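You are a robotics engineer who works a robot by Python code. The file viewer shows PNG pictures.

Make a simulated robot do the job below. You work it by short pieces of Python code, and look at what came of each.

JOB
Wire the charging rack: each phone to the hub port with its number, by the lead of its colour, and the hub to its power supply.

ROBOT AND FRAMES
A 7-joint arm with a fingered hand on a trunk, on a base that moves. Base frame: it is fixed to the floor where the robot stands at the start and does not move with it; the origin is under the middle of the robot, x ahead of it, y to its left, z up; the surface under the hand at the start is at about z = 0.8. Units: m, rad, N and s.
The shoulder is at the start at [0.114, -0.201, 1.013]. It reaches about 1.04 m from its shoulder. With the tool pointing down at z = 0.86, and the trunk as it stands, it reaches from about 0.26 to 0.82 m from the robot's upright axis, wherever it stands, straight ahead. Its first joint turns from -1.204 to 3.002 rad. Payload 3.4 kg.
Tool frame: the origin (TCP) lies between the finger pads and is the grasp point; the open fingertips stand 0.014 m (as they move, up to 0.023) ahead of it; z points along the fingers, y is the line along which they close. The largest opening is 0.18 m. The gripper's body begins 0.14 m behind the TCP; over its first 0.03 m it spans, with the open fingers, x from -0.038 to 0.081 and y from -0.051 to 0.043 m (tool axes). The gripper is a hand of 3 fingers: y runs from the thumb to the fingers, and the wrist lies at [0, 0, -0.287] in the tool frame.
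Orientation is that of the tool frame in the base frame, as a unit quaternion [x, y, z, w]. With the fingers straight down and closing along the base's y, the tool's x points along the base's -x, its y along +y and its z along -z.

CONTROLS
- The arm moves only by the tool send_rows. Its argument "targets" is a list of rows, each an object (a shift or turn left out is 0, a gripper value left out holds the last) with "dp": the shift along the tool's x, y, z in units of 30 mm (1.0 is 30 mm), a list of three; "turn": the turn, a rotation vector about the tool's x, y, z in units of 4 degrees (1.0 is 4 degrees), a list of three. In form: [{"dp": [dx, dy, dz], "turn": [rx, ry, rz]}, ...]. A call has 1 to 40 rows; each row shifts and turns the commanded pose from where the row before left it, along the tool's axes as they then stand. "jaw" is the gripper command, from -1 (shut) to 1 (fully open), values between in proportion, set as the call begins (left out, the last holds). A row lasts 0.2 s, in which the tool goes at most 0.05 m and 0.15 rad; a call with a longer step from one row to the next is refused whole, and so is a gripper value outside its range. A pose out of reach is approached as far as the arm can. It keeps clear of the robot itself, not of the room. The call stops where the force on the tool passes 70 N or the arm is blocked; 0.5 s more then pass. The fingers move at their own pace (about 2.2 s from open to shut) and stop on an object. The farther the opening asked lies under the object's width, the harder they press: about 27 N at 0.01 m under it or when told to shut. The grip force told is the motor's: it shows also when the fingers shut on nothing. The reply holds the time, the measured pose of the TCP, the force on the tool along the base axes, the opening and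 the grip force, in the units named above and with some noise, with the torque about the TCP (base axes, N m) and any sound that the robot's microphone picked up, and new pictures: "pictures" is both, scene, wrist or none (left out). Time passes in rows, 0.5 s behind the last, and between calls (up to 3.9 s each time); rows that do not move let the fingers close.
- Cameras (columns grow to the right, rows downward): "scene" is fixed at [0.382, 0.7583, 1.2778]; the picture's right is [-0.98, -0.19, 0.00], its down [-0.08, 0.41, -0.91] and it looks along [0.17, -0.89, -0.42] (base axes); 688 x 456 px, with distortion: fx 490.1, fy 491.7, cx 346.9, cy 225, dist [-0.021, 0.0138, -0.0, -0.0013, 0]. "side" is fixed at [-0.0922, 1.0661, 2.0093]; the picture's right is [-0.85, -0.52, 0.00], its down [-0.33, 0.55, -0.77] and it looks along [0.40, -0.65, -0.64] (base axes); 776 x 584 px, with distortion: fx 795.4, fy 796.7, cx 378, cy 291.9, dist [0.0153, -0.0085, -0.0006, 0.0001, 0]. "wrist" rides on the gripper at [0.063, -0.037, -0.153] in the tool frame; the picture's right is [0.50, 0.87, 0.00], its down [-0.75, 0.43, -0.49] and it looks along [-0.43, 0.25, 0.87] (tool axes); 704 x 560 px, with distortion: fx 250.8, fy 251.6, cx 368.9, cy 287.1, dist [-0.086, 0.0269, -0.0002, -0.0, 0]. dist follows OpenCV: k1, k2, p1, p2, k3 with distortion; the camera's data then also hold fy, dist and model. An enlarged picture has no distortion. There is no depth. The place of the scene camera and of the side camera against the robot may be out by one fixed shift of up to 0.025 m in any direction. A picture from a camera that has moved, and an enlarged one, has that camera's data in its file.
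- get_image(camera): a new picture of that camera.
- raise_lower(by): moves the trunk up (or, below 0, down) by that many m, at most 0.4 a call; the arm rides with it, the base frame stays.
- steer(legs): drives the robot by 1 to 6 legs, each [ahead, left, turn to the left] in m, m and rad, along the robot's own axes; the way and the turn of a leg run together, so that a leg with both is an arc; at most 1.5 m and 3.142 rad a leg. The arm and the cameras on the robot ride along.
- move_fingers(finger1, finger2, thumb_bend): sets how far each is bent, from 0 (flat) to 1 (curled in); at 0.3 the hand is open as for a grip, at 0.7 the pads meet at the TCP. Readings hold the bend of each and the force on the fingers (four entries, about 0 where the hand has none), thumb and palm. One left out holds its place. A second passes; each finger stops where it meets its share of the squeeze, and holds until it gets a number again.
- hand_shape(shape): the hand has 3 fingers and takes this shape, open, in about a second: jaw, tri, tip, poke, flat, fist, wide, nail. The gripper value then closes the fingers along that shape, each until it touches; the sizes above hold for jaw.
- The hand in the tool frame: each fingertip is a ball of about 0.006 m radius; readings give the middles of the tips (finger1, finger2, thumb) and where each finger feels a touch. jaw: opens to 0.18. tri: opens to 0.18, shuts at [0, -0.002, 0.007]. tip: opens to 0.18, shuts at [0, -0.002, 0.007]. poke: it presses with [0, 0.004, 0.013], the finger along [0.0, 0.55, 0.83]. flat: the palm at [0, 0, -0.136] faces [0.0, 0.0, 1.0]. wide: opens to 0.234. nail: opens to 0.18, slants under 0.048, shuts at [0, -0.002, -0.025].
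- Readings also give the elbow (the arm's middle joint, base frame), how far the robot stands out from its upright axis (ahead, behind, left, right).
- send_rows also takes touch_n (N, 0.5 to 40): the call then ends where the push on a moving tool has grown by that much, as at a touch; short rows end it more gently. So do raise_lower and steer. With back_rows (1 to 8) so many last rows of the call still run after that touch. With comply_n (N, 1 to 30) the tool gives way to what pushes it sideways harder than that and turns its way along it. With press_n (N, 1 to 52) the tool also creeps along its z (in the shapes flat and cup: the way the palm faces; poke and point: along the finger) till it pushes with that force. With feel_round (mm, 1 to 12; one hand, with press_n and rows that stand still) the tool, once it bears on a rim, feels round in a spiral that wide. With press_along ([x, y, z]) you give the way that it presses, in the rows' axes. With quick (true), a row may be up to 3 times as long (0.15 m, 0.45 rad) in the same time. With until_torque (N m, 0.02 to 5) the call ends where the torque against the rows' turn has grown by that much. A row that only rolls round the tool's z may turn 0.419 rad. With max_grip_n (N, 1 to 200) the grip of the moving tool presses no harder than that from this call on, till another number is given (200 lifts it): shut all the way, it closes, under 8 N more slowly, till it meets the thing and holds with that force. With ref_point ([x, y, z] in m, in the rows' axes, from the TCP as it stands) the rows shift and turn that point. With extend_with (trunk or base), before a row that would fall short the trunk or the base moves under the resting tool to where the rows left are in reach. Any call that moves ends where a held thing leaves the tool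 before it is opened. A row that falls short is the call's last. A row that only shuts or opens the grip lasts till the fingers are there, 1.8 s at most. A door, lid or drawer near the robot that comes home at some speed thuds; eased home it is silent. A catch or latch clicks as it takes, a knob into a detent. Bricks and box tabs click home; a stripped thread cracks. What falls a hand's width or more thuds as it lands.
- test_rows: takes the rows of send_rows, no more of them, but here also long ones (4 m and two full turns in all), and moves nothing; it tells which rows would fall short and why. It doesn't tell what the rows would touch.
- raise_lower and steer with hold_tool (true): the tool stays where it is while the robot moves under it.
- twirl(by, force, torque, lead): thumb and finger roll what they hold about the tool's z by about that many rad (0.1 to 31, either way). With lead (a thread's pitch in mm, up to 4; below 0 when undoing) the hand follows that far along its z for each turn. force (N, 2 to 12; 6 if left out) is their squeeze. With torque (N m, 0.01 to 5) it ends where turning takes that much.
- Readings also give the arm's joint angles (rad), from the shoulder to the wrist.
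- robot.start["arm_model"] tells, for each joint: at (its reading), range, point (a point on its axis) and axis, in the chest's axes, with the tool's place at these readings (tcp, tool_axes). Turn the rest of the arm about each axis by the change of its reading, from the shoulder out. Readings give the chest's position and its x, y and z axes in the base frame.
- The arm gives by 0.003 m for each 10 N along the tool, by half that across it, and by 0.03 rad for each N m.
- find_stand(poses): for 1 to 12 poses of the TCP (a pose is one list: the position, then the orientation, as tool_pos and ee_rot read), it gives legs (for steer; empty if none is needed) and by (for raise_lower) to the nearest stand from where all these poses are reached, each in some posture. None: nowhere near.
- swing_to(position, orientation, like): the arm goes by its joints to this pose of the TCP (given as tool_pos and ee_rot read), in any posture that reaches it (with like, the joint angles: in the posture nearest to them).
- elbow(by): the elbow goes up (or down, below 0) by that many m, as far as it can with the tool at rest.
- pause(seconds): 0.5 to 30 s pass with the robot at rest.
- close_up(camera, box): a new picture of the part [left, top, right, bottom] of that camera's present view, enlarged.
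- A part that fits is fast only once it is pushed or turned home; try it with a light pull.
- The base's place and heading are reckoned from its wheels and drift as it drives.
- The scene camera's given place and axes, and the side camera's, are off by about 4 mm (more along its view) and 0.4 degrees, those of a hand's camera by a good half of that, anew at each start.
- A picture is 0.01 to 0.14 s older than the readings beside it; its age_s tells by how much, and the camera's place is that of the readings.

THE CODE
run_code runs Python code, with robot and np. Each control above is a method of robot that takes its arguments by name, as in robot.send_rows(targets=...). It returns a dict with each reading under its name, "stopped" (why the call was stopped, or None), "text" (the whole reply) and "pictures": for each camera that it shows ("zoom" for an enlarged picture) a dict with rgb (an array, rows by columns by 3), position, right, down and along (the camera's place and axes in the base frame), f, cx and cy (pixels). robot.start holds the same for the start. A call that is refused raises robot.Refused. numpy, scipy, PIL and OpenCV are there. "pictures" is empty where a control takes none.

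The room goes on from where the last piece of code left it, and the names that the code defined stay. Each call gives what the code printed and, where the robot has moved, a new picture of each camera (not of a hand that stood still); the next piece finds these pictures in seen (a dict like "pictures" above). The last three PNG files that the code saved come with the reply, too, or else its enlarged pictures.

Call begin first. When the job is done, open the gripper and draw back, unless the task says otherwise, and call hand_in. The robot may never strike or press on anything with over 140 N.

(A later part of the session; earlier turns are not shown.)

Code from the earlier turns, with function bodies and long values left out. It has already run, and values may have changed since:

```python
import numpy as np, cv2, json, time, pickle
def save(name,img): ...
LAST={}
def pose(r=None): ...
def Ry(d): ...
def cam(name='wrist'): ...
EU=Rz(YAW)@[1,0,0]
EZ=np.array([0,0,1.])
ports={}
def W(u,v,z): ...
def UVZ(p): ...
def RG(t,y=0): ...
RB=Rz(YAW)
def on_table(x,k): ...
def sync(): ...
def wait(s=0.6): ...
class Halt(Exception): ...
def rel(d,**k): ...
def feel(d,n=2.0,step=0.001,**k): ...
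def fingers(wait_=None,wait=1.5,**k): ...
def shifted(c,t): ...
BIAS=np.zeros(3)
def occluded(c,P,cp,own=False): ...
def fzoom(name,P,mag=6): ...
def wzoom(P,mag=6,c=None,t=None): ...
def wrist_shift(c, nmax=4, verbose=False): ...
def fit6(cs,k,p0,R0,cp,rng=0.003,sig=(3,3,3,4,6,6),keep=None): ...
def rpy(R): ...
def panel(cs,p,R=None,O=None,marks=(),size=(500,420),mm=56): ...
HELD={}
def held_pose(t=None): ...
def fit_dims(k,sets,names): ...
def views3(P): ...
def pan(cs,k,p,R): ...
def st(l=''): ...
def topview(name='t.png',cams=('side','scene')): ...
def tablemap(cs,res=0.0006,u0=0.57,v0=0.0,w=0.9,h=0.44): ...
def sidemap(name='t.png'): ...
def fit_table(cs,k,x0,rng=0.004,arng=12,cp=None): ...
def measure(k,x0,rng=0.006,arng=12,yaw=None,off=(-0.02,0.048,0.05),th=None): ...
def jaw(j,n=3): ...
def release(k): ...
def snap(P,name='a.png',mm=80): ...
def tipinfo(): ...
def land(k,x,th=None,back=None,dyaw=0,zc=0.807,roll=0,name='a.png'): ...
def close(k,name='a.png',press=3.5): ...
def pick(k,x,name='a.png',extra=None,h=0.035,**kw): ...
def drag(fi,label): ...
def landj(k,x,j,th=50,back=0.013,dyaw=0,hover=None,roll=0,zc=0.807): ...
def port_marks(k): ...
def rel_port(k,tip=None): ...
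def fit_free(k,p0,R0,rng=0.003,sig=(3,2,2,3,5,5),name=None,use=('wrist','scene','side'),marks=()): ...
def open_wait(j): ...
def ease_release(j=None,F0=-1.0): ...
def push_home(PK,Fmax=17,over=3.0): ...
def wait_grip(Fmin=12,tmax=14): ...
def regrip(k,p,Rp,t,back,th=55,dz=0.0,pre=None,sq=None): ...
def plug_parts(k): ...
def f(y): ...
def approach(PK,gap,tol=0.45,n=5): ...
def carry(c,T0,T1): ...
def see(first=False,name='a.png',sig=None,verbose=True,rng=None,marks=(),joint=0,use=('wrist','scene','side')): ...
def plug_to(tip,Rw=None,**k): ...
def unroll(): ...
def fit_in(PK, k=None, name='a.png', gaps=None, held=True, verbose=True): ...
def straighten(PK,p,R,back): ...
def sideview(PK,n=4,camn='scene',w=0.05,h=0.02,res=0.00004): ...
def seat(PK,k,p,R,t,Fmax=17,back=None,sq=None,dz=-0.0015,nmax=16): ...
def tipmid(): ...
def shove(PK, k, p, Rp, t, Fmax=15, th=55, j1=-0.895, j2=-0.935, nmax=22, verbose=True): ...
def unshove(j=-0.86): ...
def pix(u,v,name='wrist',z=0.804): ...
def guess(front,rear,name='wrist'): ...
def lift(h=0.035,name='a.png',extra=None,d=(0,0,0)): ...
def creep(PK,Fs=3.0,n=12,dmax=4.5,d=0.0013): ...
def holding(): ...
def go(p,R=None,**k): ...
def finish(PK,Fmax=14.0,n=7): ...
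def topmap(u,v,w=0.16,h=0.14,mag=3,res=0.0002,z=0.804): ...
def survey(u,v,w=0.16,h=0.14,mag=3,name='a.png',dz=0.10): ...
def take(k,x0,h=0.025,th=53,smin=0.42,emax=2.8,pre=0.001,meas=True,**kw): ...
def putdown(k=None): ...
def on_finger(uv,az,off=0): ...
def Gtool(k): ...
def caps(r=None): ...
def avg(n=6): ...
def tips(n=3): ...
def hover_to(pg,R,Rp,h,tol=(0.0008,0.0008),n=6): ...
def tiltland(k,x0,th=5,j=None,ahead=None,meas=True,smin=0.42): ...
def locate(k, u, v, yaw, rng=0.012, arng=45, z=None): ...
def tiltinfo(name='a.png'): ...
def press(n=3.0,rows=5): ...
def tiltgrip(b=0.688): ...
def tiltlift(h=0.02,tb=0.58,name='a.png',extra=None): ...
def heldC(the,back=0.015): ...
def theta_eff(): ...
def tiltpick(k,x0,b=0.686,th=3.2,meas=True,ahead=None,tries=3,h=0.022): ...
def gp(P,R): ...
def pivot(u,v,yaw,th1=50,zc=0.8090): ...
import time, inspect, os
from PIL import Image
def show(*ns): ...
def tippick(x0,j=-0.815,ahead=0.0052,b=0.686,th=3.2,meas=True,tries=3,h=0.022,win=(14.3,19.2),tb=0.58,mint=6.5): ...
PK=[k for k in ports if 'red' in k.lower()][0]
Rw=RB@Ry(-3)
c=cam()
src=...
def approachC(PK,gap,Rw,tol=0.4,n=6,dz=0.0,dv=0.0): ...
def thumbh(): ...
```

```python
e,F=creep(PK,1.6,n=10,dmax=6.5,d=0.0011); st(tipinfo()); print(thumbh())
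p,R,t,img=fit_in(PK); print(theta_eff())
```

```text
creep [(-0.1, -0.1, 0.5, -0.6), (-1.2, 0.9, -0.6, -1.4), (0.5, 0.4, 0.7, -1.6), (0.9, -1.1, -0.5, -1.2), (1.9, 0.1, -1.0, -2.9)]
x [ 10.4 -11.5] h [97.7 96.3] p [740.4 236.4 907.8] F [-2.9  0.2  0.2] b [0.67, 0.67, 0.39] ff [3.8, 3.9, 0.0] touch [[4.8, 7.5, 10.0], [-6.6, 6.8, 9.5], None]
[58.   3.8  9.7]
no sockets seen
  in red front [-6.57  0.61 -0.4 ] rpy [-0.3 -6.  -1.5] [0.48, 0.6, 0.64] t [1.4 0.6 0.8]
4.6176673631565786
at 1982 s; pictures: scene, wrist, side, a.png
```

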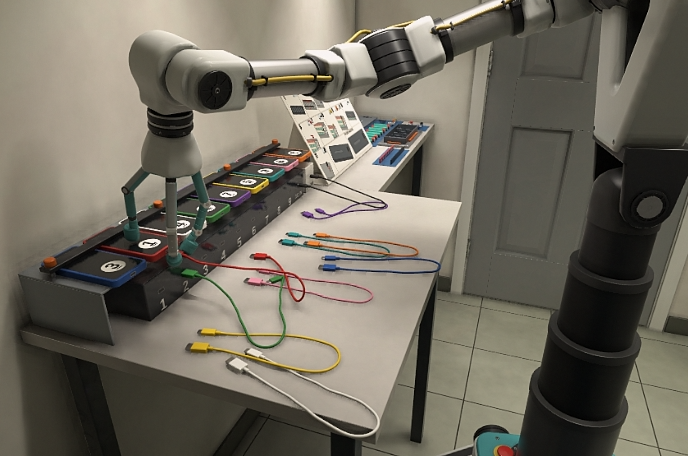

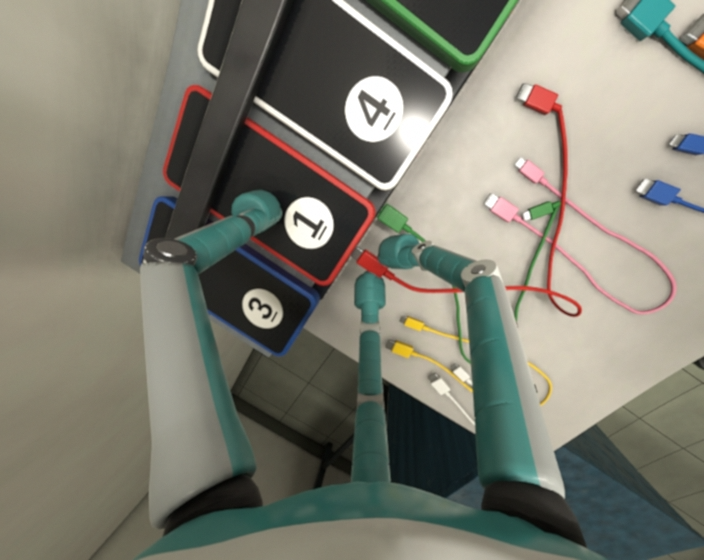

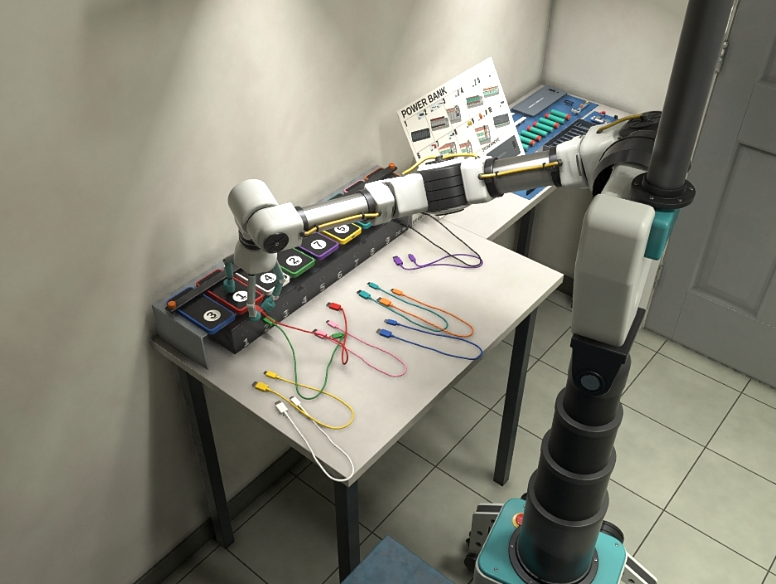

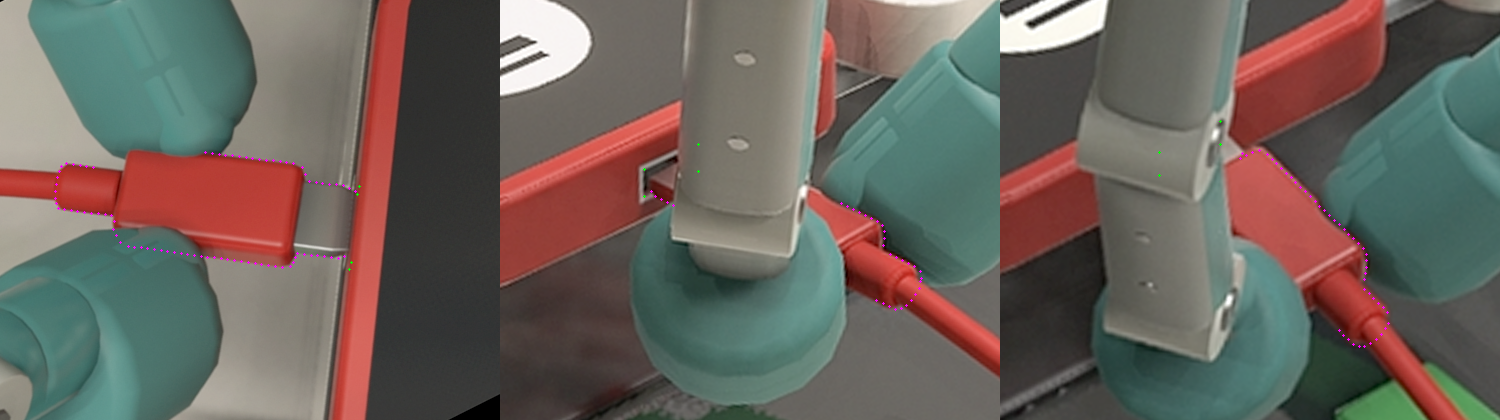

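```python
P=ports[PK]
save('a.png',panel([wzoom(P,6,None,HELD['t']),fzoom('scene',P),fzoom('side',P)],P,None,None,[port_marks(PK)],mm=26) if False else panel([wzoom(P),fzoom('scene',P),fzoom('side',P)],P,mm=26))
show('panel','wzoom','fzoom','find_port','port_template')
```

```text
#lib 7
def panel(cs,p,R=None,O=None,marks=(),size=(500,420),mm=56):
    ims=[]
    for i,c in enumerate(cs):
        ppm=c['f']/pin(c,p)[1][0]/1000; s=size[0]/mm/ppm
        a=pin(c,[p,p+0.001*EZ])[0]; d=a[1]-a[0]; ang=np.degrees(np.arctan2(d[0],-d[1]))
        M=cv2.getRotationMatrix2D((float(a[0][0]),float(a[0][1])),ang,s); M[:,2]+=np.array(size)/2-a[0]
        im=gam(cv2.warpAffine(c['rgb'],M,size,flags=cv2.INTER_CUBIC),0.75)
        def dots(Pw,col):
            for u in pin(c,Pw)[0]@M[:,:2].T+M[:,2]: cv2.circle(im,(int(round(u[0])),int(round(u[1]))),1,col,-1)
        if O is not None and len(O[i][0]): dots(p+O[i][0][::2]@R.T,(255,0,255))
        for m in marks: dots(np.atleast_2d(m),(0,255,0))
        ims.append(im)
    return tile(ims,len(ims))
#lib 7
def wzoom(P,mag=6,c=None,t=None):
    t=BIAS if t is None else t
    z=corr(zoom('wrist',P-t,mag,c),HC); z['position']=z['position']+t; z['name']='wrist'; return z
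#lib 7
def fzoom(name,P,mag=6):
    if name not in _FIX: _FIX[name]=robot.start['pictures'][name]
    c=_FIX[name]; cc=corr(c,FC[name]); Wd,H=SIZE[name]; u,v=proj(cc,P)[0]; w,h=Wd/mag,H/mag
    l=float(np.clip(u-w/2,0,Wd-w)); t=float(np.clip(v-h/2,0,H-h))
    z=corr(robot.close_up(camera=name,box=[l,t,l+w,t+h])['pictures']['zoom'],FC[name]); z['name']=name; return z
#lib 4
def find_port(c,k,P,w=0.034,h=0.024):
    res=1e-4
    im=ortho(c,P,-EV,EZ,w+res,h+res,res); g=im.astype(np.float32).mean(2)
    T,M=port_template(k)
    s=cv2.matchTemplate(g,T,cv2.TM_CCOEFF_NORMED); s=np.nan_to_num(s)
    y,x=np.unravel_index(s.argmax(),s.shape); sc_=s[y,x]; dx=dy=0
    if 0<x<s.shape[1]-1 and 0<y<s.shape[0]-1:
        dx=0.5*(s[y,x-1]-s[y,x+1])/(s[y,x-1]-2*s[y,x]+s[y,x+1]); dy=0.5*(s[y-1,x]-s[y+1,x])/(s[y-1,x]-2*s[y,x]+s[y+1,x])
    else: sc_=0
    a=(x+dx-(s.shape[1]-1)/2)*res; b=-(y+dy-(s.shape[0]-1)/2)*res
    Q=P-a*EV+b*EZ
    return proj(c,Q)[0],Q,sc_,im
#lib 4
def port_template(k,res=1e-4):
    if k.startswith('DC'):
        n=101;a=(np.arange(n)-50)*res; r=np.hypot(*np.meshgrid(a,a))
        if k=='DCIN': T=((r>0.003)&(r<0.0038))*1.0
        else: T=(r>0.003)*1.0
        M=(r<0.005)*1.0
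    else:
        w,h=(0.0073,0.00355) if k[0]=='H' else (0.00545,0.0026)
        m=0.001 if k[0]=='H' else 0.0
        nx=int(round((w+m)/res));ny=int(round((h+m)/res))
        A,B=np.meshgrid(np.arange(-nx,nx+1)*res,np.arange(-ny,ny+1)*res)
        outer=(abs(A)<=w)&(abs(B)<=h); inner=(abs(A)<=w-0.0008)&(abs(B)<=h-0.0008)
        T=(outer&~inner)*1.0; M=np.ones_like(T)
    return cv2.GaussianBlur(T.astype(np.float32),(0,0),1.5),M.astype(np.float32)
at 1982 s; pictures: a.png
```

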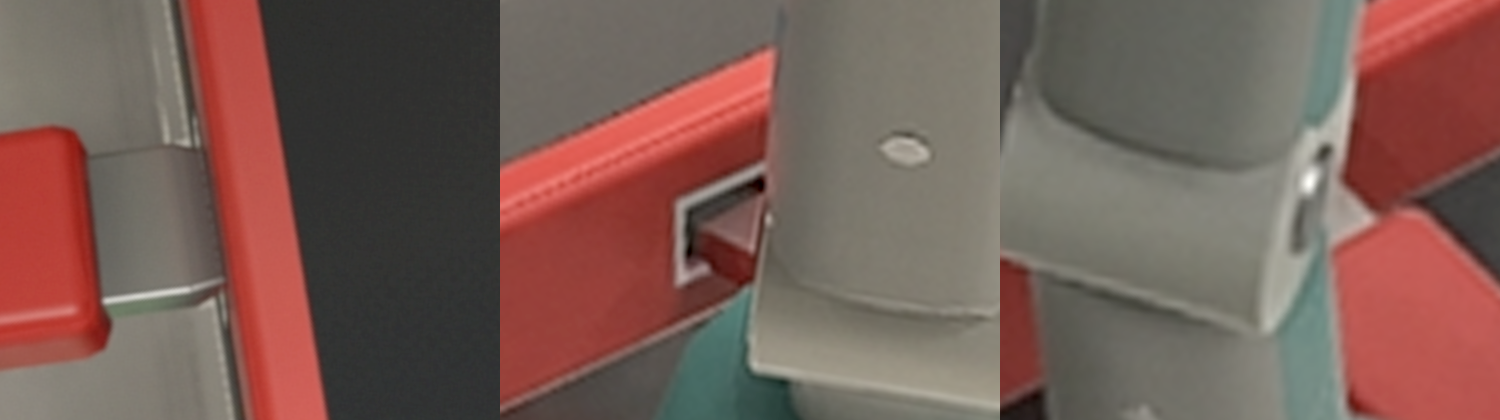

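```python
fs=sorted(os.listdir('/workdir/runs')); print(len(fs),fs[:5],fs[-5:])
Image.new('RGB',(8,8)).save('d.png')
```

```text
1 ['start0'] ['start0']
at 1982 s; pictures: d.png
```

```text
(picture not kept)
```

```python
fingers(finger1=0.690,finger2=0.690,wait=1.0); st(tipinfo())
rel(W(0.0005,-0.0003,0.0012),lrn=False,w=0.6); st(tipinfo())
p,R,t,img=fit_in(PK,gaps=np.arange(3,6.8,0.4)); print(theta_eff())
T=np.mean(tips(2)[:2],0); print('grip',np.round(HELD['R'].T@(T-HELD['p'])*1000,1))
```

```text
x [ 8.2 -7.7] h [101.7  98.6] p [743.  236.7 908.2] F [-0.1 -0.5 -0.1] b [0.69, 0.68, 0.39] ff [1.5, 1.6, 0.0] touch [[6.2, 4.1, 10.2], [-6.3, 4.7, 7.9], None]
x [ 8.2 -7.7] h [102.1  99. ] p [741.9 236.6 908.6] F [ 0.  -0.2  0.1] b [0.69, 0.68, 0.39] ff [1.5, 1.6, 0.1] touch [[6.5, 4.1, 8.2], [-5.0, 5.5, 8.3], None]
no sockets seen
  in red front [-6.82  0.2  -0.09] rpy [ 0.1 -1.2 -1.1] [0.15, 0.23, 0.48] t [1.4 0.6 0.8]
9.438260455254715
grip [-11.1  -1.5   4.1]
at 1987 s; pictures: scene, wrist, side, a.png
```

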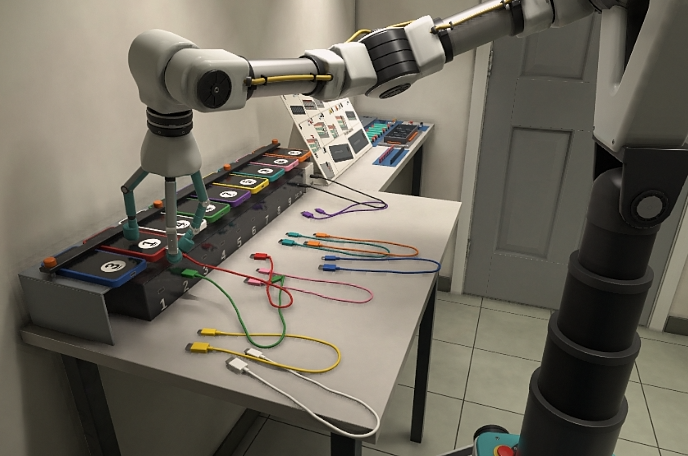

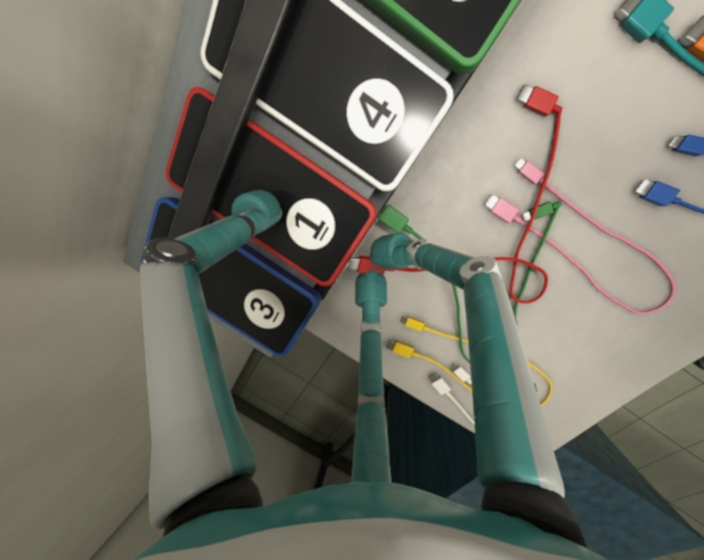

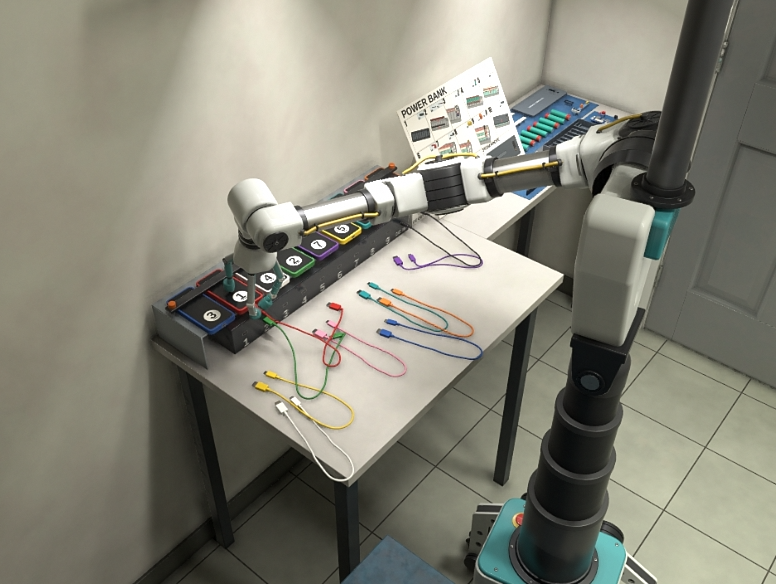

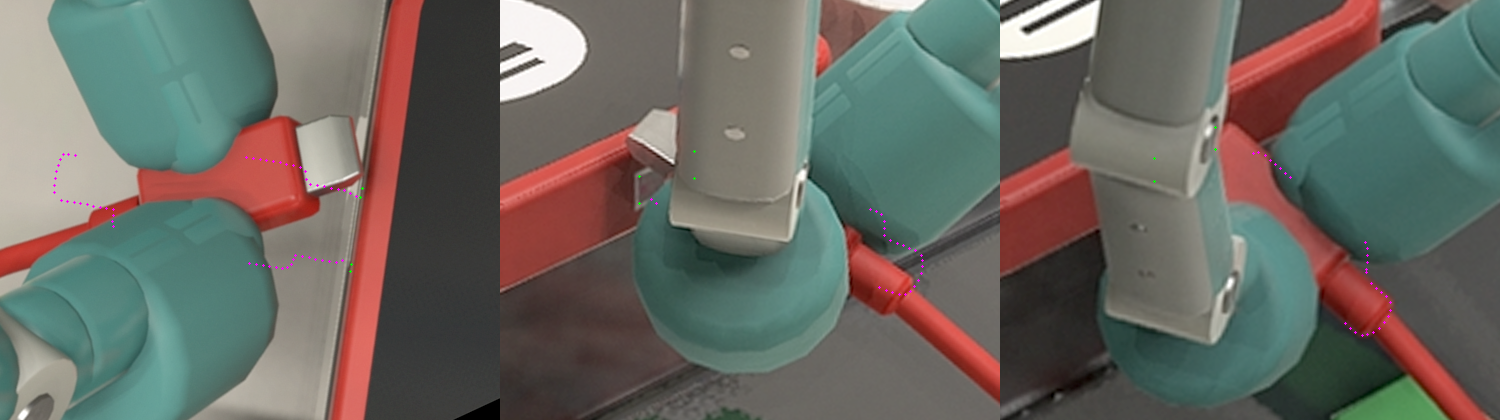

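```python
sync(); HELD.pop('p',None)
rel(W(-0.012,0,0.002),step=0.003,w=0,lrn=False); st(tipinfo())
rel(W(-0.075,-0.05,0.0),step=0.005,w=0,lrn=False); st(tipinfo())
rel(W(0,0,-0.07),step=0.005); st(tipinfo())
snap(tipmid(),mm=90)
```

```text
x [ 8.2 -8.3] h [103.9 100.9] p [731.9 236.1 910.4] F [-1.   0.8 -0.1] b [0.69, 0.68, 0.39] ff [1.5, 1.5, 0.0] touch [[6.0, 3.1, 8.7], [-6.1, 5.4, 8.1], None]
x [ 8.2 -8.3] h [103.4 100.4] p [655.1 187.1 909.9] F [0.2 0.1 0.3] b [0.69, 0.68, 0.39] ff [1.4, 1.6, 0.0] touch [[5.8, 3.1, 9.2], [-6.2, 4.7, 7.9], None]
x [ 8.2 -8.3] h [34.3 31.3] p [654.3 187.6 840.8] F [-0.4 -0.2  0.2] b [0.69, 0.68, 0.39] ff [1.4, 1.5, 0.0] touch [[5.6, 2.8, 9.1], [-5.9, 5.4, 8.6], None]
at 1996 s; pictures: scene, wrist, side, a.png
```

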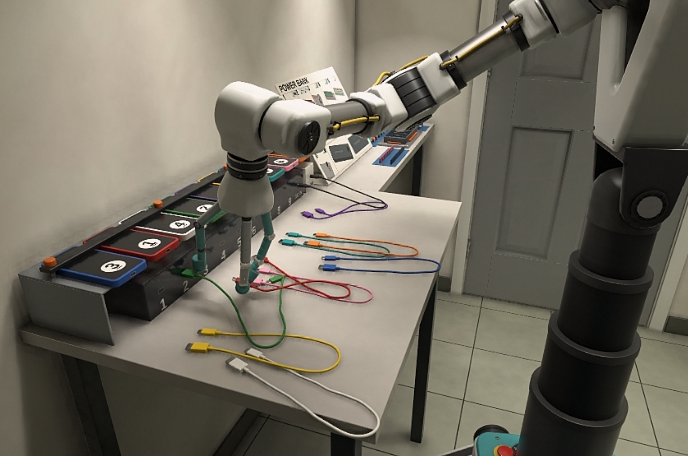

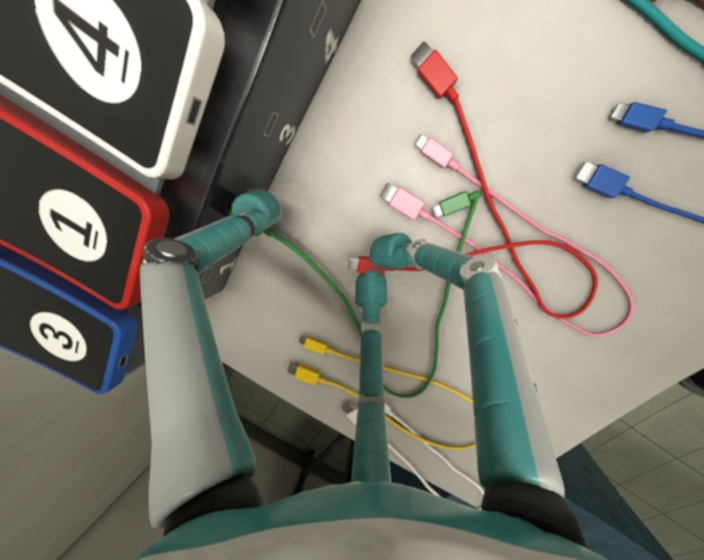

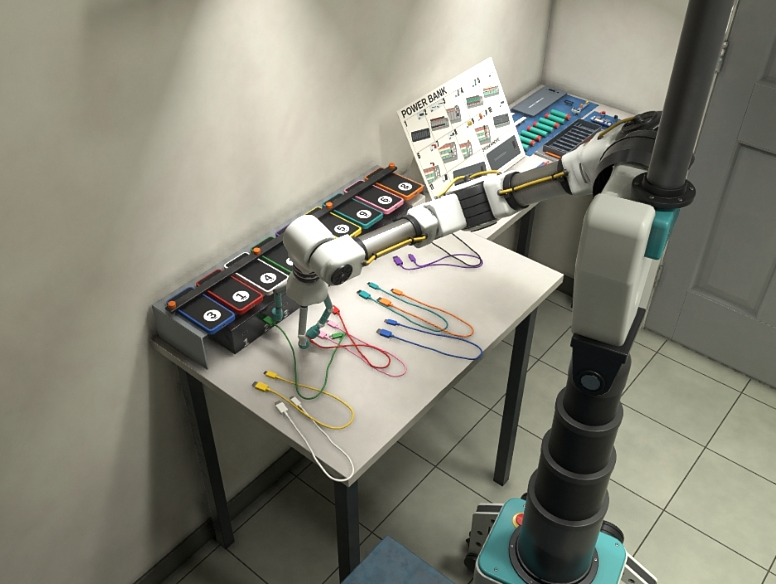

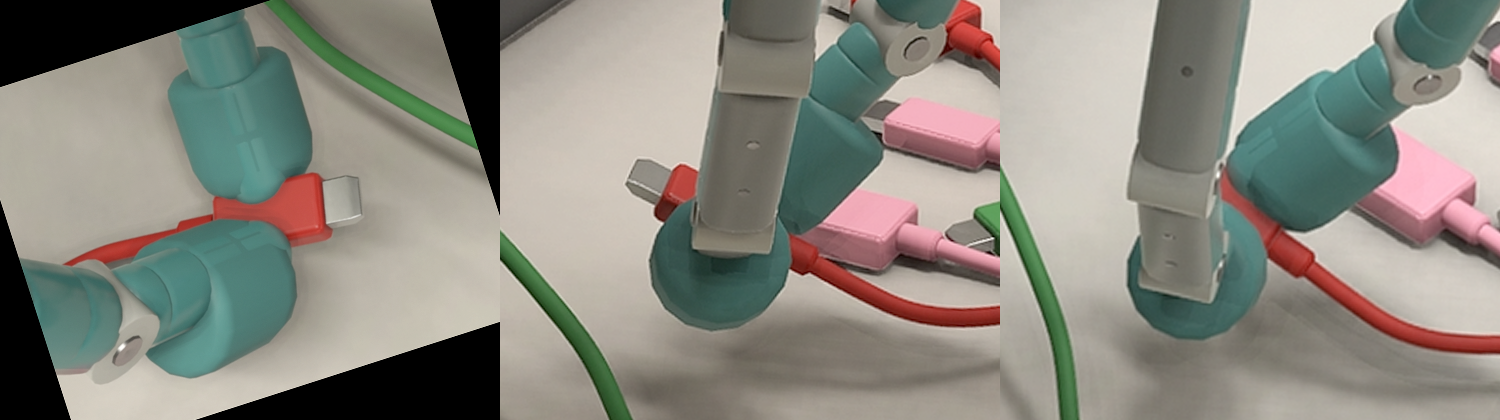

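```python
fingers(thumb_bend=0.58,wait=0.3); st(tipinfo())
rel(W(0.005,0,-0.012),step=0.004,w=0); feel([0,0,-0.014],1.5); st(tipinfo())
fingers(finger1=0.64,finger2=0.64,wait=0.6); st(tipinfo()); HELD.clear()
rel([0,0,0.012],step=0.003,w=0,soft=True); rel([0,0,0.04],soft=True); jaw(-0.7,3)
survey(0.64,0.12,0.28,0.22,1.8);
```

```text
Traceback (most recent call last):
  File "code173", line 1, in <module>
    fingers(thumb_bend=0.58,wait=0.3); st(tipinfo())
    ~~~~~~~^^^^^^^^^^^^^^^^^^^^^^^^^^
Refused: 0.3 is not a number from 0.5 to 30
at 1998 s; pictures: scene, wrist, side
```

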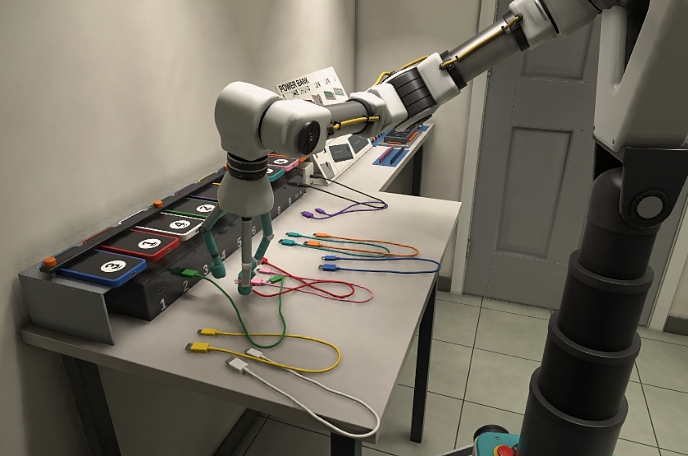

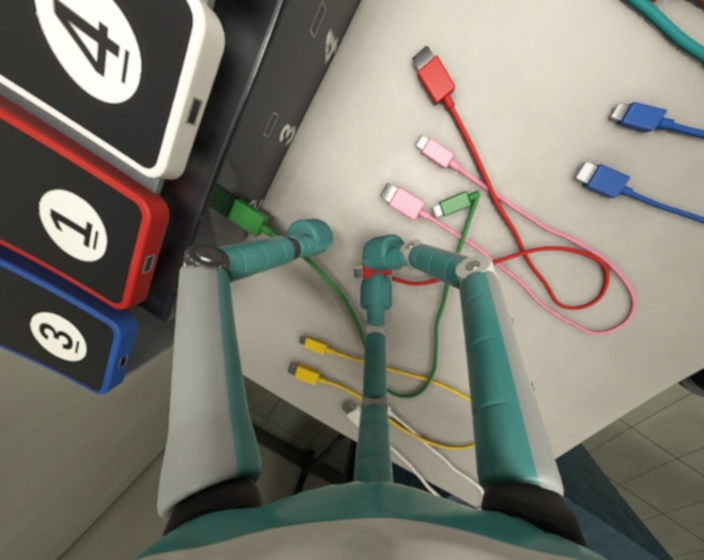

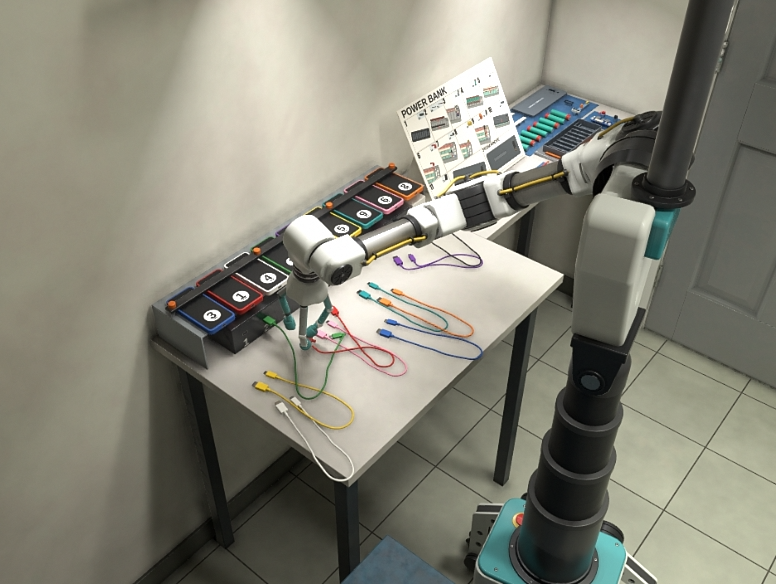

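```python
wait(0.5); st(tipinfo())
if not holding():
    HELD.clear(); sync(); jaw(-0.75,3); rel([0,0,0.04],soft=True)
    survey(0.64,0.12,0.28,0.22,1.8)
else: snap(tipmid(),mm=90)
```

```text
x [ 8.6 -7.4] h [34.6 33. ] p [654.3 187.6 840.9] F [ 0.1  0.  -0.2] b [0.69, 0.69, 0.57] ff [0.0, 0.0, 0.0] touch []
at 2007 s; pictures: scene, wrist, side, a.png
```

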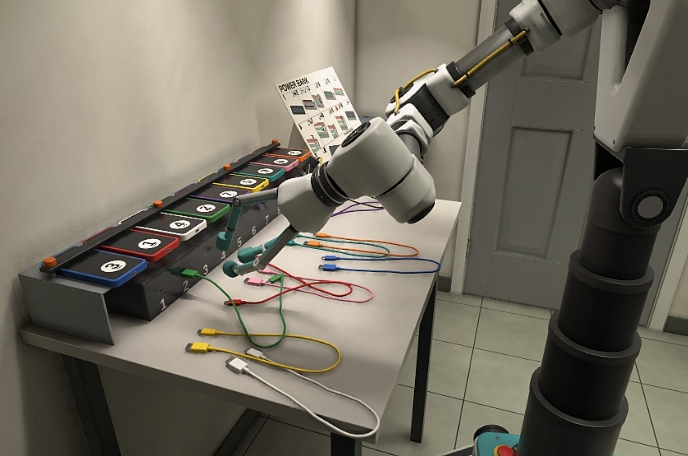

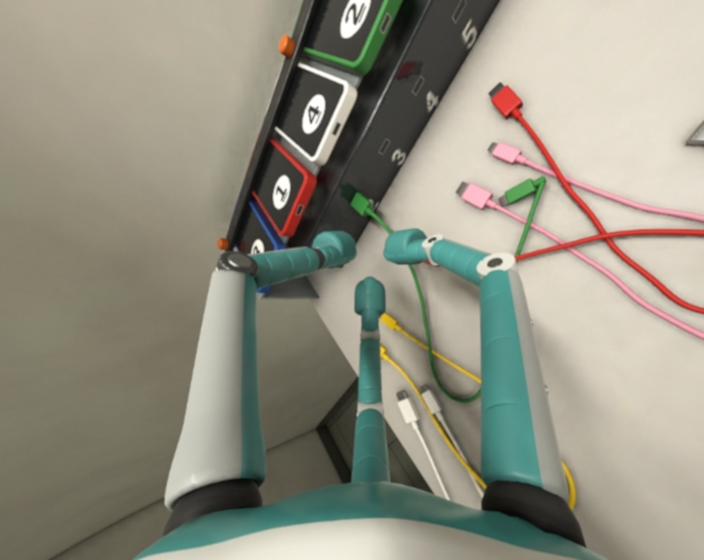

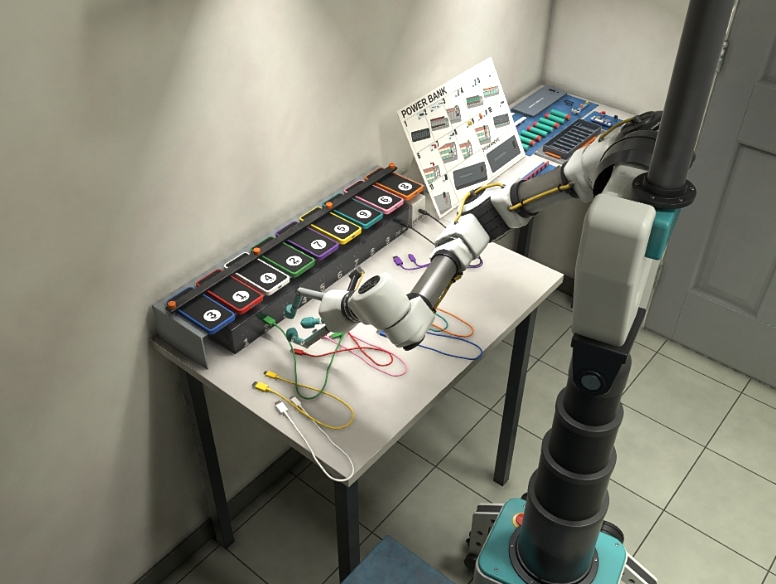

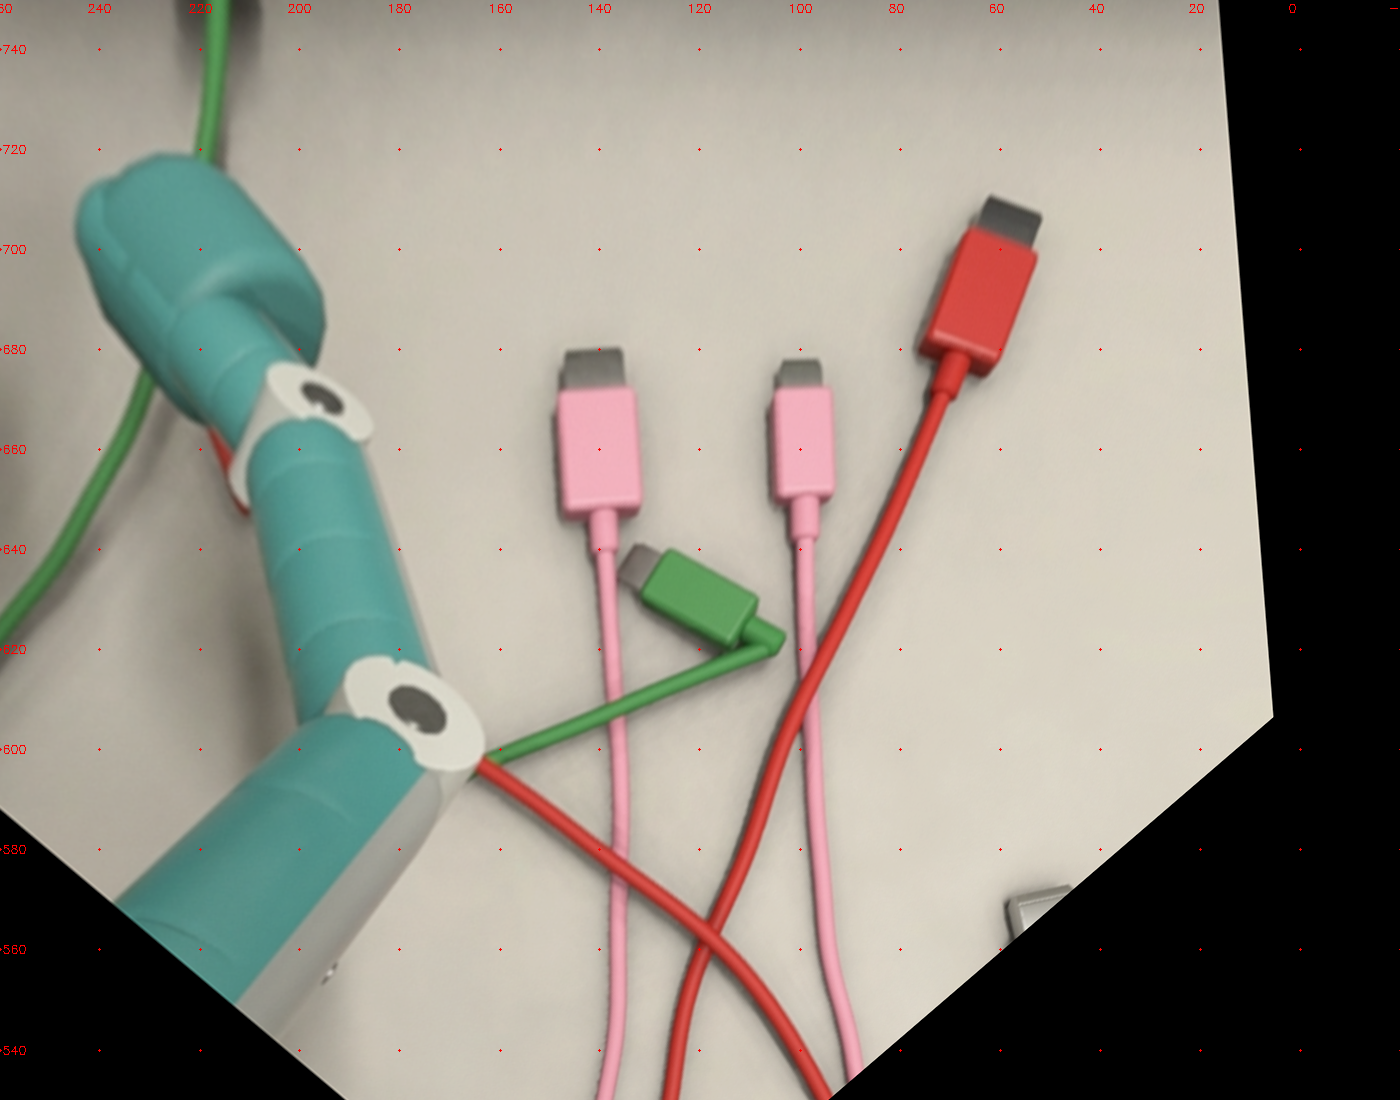

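```python
go(W(0.66,0.30,0.95),RG(20,0),w=0.6)
xr,s=locate('C',0.668,0.218,25,0.008,24)
sidemap('t.png')
```

```text
locate C [669.8 213.5  21.6] 0.68
at 2009 s; pictures: scene, wrist, side, t.png
```

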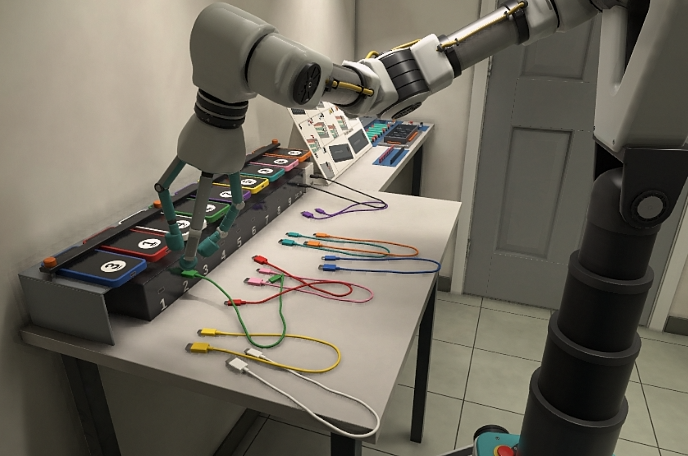

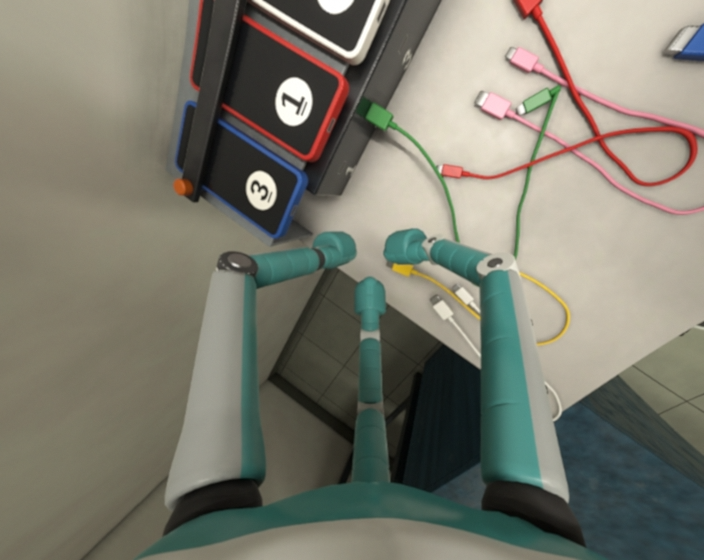

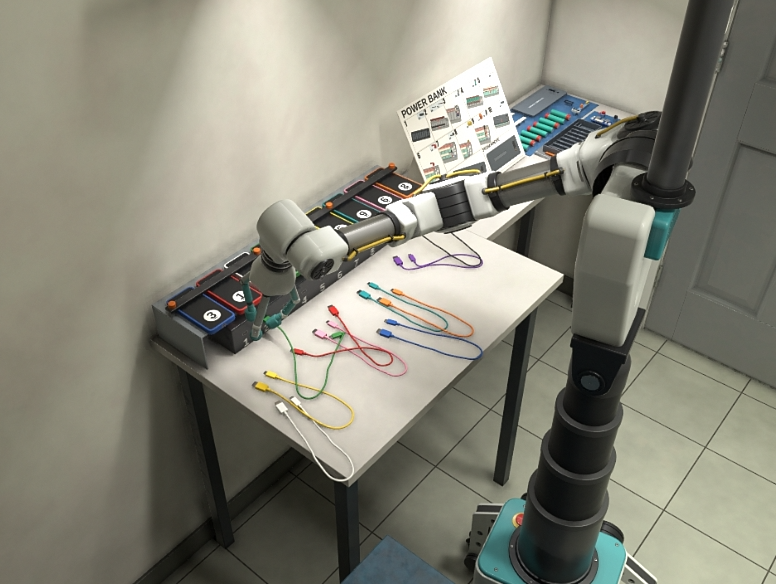

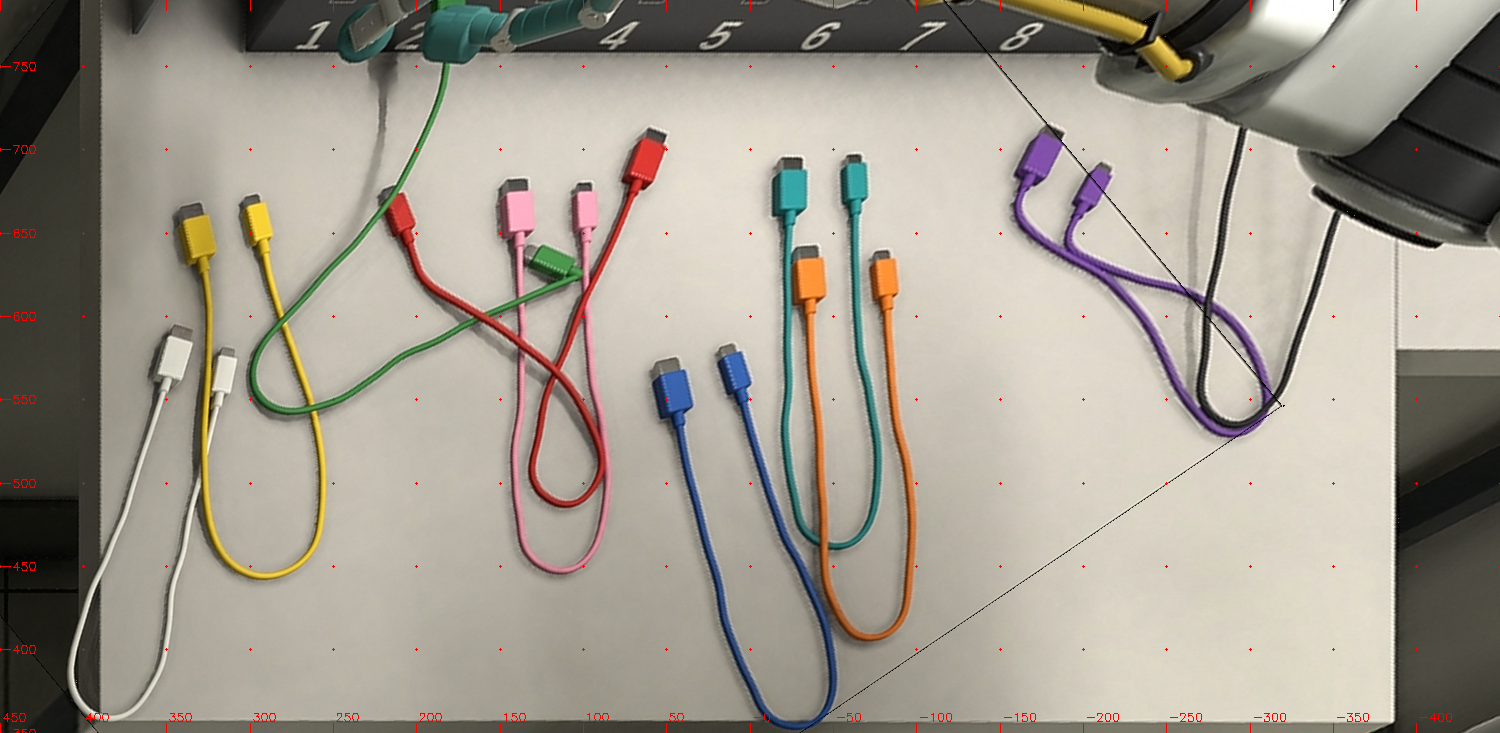

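```python
xA,s,im=measure('A',[0.564,0.049,18],th=20)
go(W(0.64,0.20,0.90),RG(10,20),w=0)
tippick(xr);
```

```text
fit A [562.7  47.8  13. ] 0.58
fit C [669.7 214.4  21.7] 0.64
  refit [ 0.5 -1.5 -0.2] 0.64
  landed [0.4 0.4 1.1] x [ 12.1 -12.7] h [9.5 8. ]
  touch p [660.  209.4 817. ] F [0.7 0.2 1.6] b [0.67, 0.66, 0.66] ff [0.0, 0.1, 1.9] touch [None, None, [-1.0, -14.3, 12.5]]
  pressed x [ 12.1 -12.7] h [8.3 6.8] p [659.5 209.1 815.8] F [ 1.4 -0.   3. ] b [0.67, 0.66, 0.66] ff [0.1, 0.1, 2.7] touch [None, None, [-0.2, -12.8, 12.3]]
  tilt [ 1.8 10.8 20.8] [0.6, 0.55, 0.52] tips in plug frame [[-18.9, -12.0, 2.8], [-17.8, 12.7, 0.7], [3.1, 0.3, 8.7]]
  closed x [  9.8 -11.2] h [8.2 8.6] p [660.  208.8 814.7] F [ 0.6 -0.9  1.9] b [0.68, 0.68, 0.66] ff [6.4, 4.8, 2.1] touch [[6.3, 5.1, 7.0], [-6.1, 6.6, 6.0], [0.1, -12.0, 10.9]]
  closed x [ 10.9 -11.2] h [7.5 8.6] p [660.1 209.  814.7] F [ 0.4 -0.8  2. ] b [0.68, 0.68, 0.66] ff [6.4, 4.8, 2.0] touch [[6.5, 4.7, 6.7], [-6.2, 6.0, 6.0], [0.8, -12.5, 10.5]]
  up x [ 11.2 -10.1] h [13.6 11.9] p [660.9 210.3 820.5] F [-0.2 -0.1 -0.2] b [0.67, 0.68, 0.66] ff [3.6, 3.6, 0.3] touch [[7.1, 5.7, 7.1], [-3.8, 4.2, 7.9], [0.0, -10.6, 10.6]]
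  up x [ 10.3 -10.2] h [30.8 28.1] p [660.4 210.  836.8] F [-0.5  0.  -0.2] b [0.68, 0.67, 0.57] ff [3.9, 3.9, 0.1] touch [[6.6, 3.2, 7.0], [-5.3, 5.6, 8.6], None]
  t [ 1.3  1.7 -0.1] 4 tip [677.43 220.58 824.91] rpy [-9.7  0.8 31.5] slip [0.7 1.  1.6] [0.45, 0.61, 0.59]
  grip [-15.3   0.6   4. ]
at 2044 s; pictures: scene, wrist, side, a.png
```

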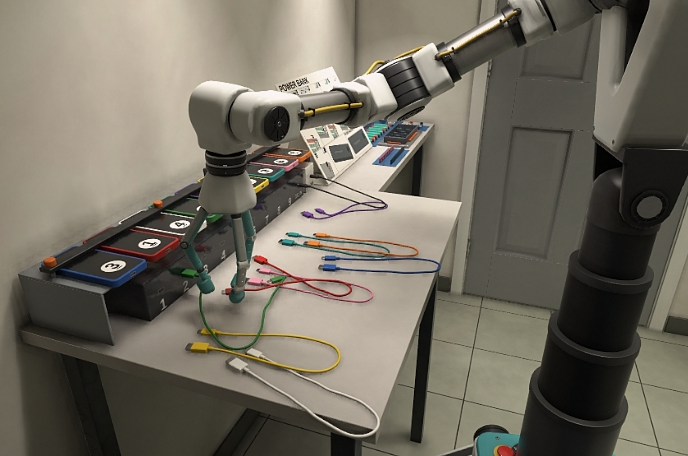

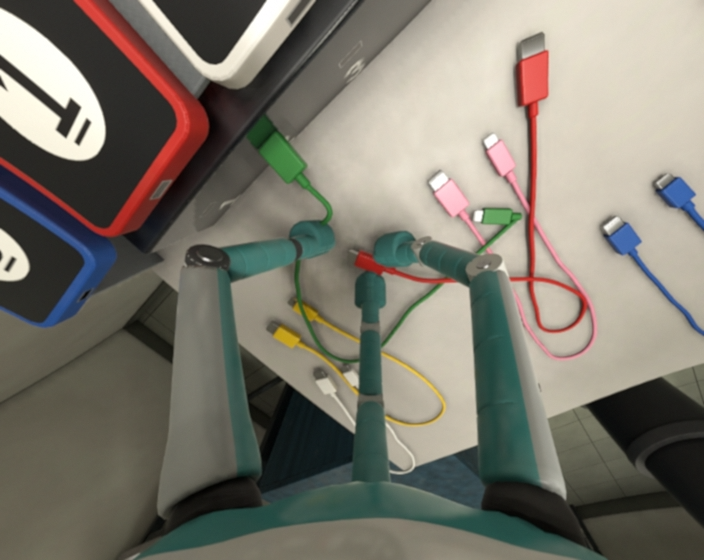

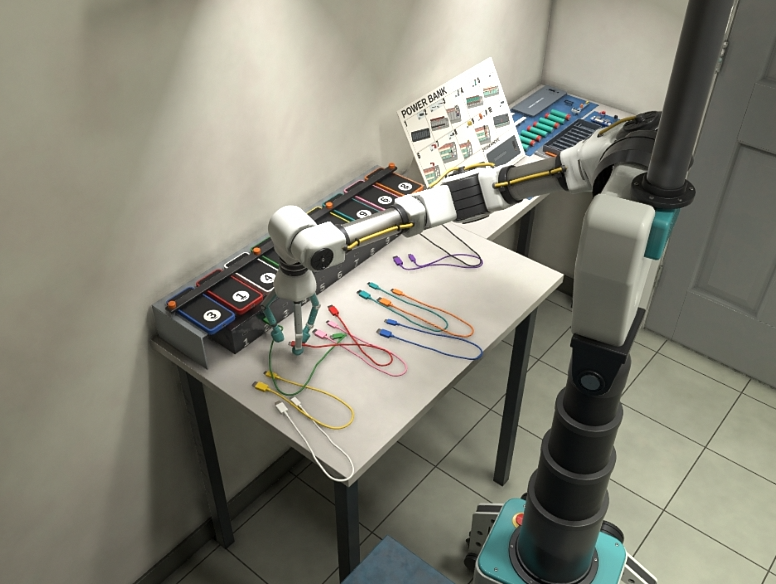

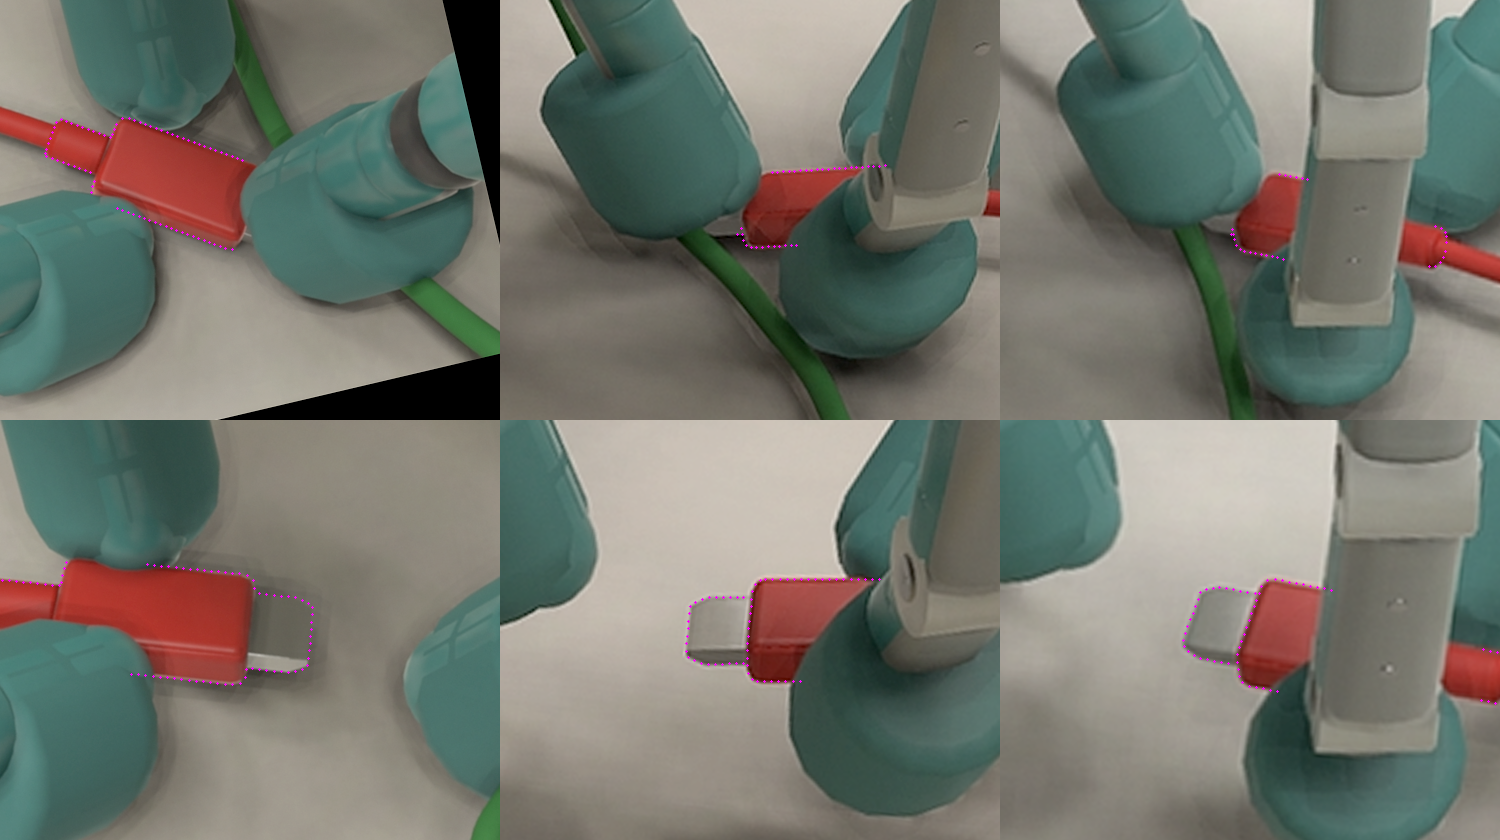

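```python
src='''
def riser_pose(xA,over=0.017):
    pb,Rp=on_table(xA,'A'); f=pb-(0.024-over)*Rp[:,0]; f[2]=0.7997+0.0077+0.0031
    return f+0.0067*Rp[:,0],Rp
def to_riser(xA,run=0.07,via=None):
    tip,Rp=riser_pose(xA); a=Rp[:,0]
    rel([0,0,0.012],step=0.004,w=0)
    for P in via or []: plug_to(P,Rp,step=0.008,w=0)
    plug_to(tip-run*a+[0,0,0.022],Rp,step=0.008,w=0)
    plug_to(tip+0.01*a+[0,0,0.012],Rp,step=0.006,w=0)
    plug_to(tip+[0,0,0.010],Rp,step=0.004); st('  over '+tipinfo())
    if not holding(): raise Halt('lost')
    see(True,rng=0.0024,sig=(2,2,2,5,8,6)); print('  theta',round(theta_eff(),1))
'''
open('/workdir/lib40.py','w').write(src); exec(src)
to_riser(xA,via=[W(0.62,0.17,0.84)])
```

```text
over x [ 10.3 -10.2] h [22.5 23.2] p [543.6  39.9 830. ] F [ 0.3  0.  -0.2] b [0.68, 0.67, 0.57] ff [3.8, 4.0, 0.0] touch [[6.3, 4.6, 7.3], [-7.1, 5.4, 8.7], None]
no sockets seen
  t [ 1.3  1.7 -0.1] 0 tip [562.84  47.77 818.43] rpy [-3.4  0.6 13.8] slip [0.8 0.6 0.1] [0.34, 0.57, 0.48]
  theta 4.4
at 2058 s; pictures: scene, wrist, side, a.png
```

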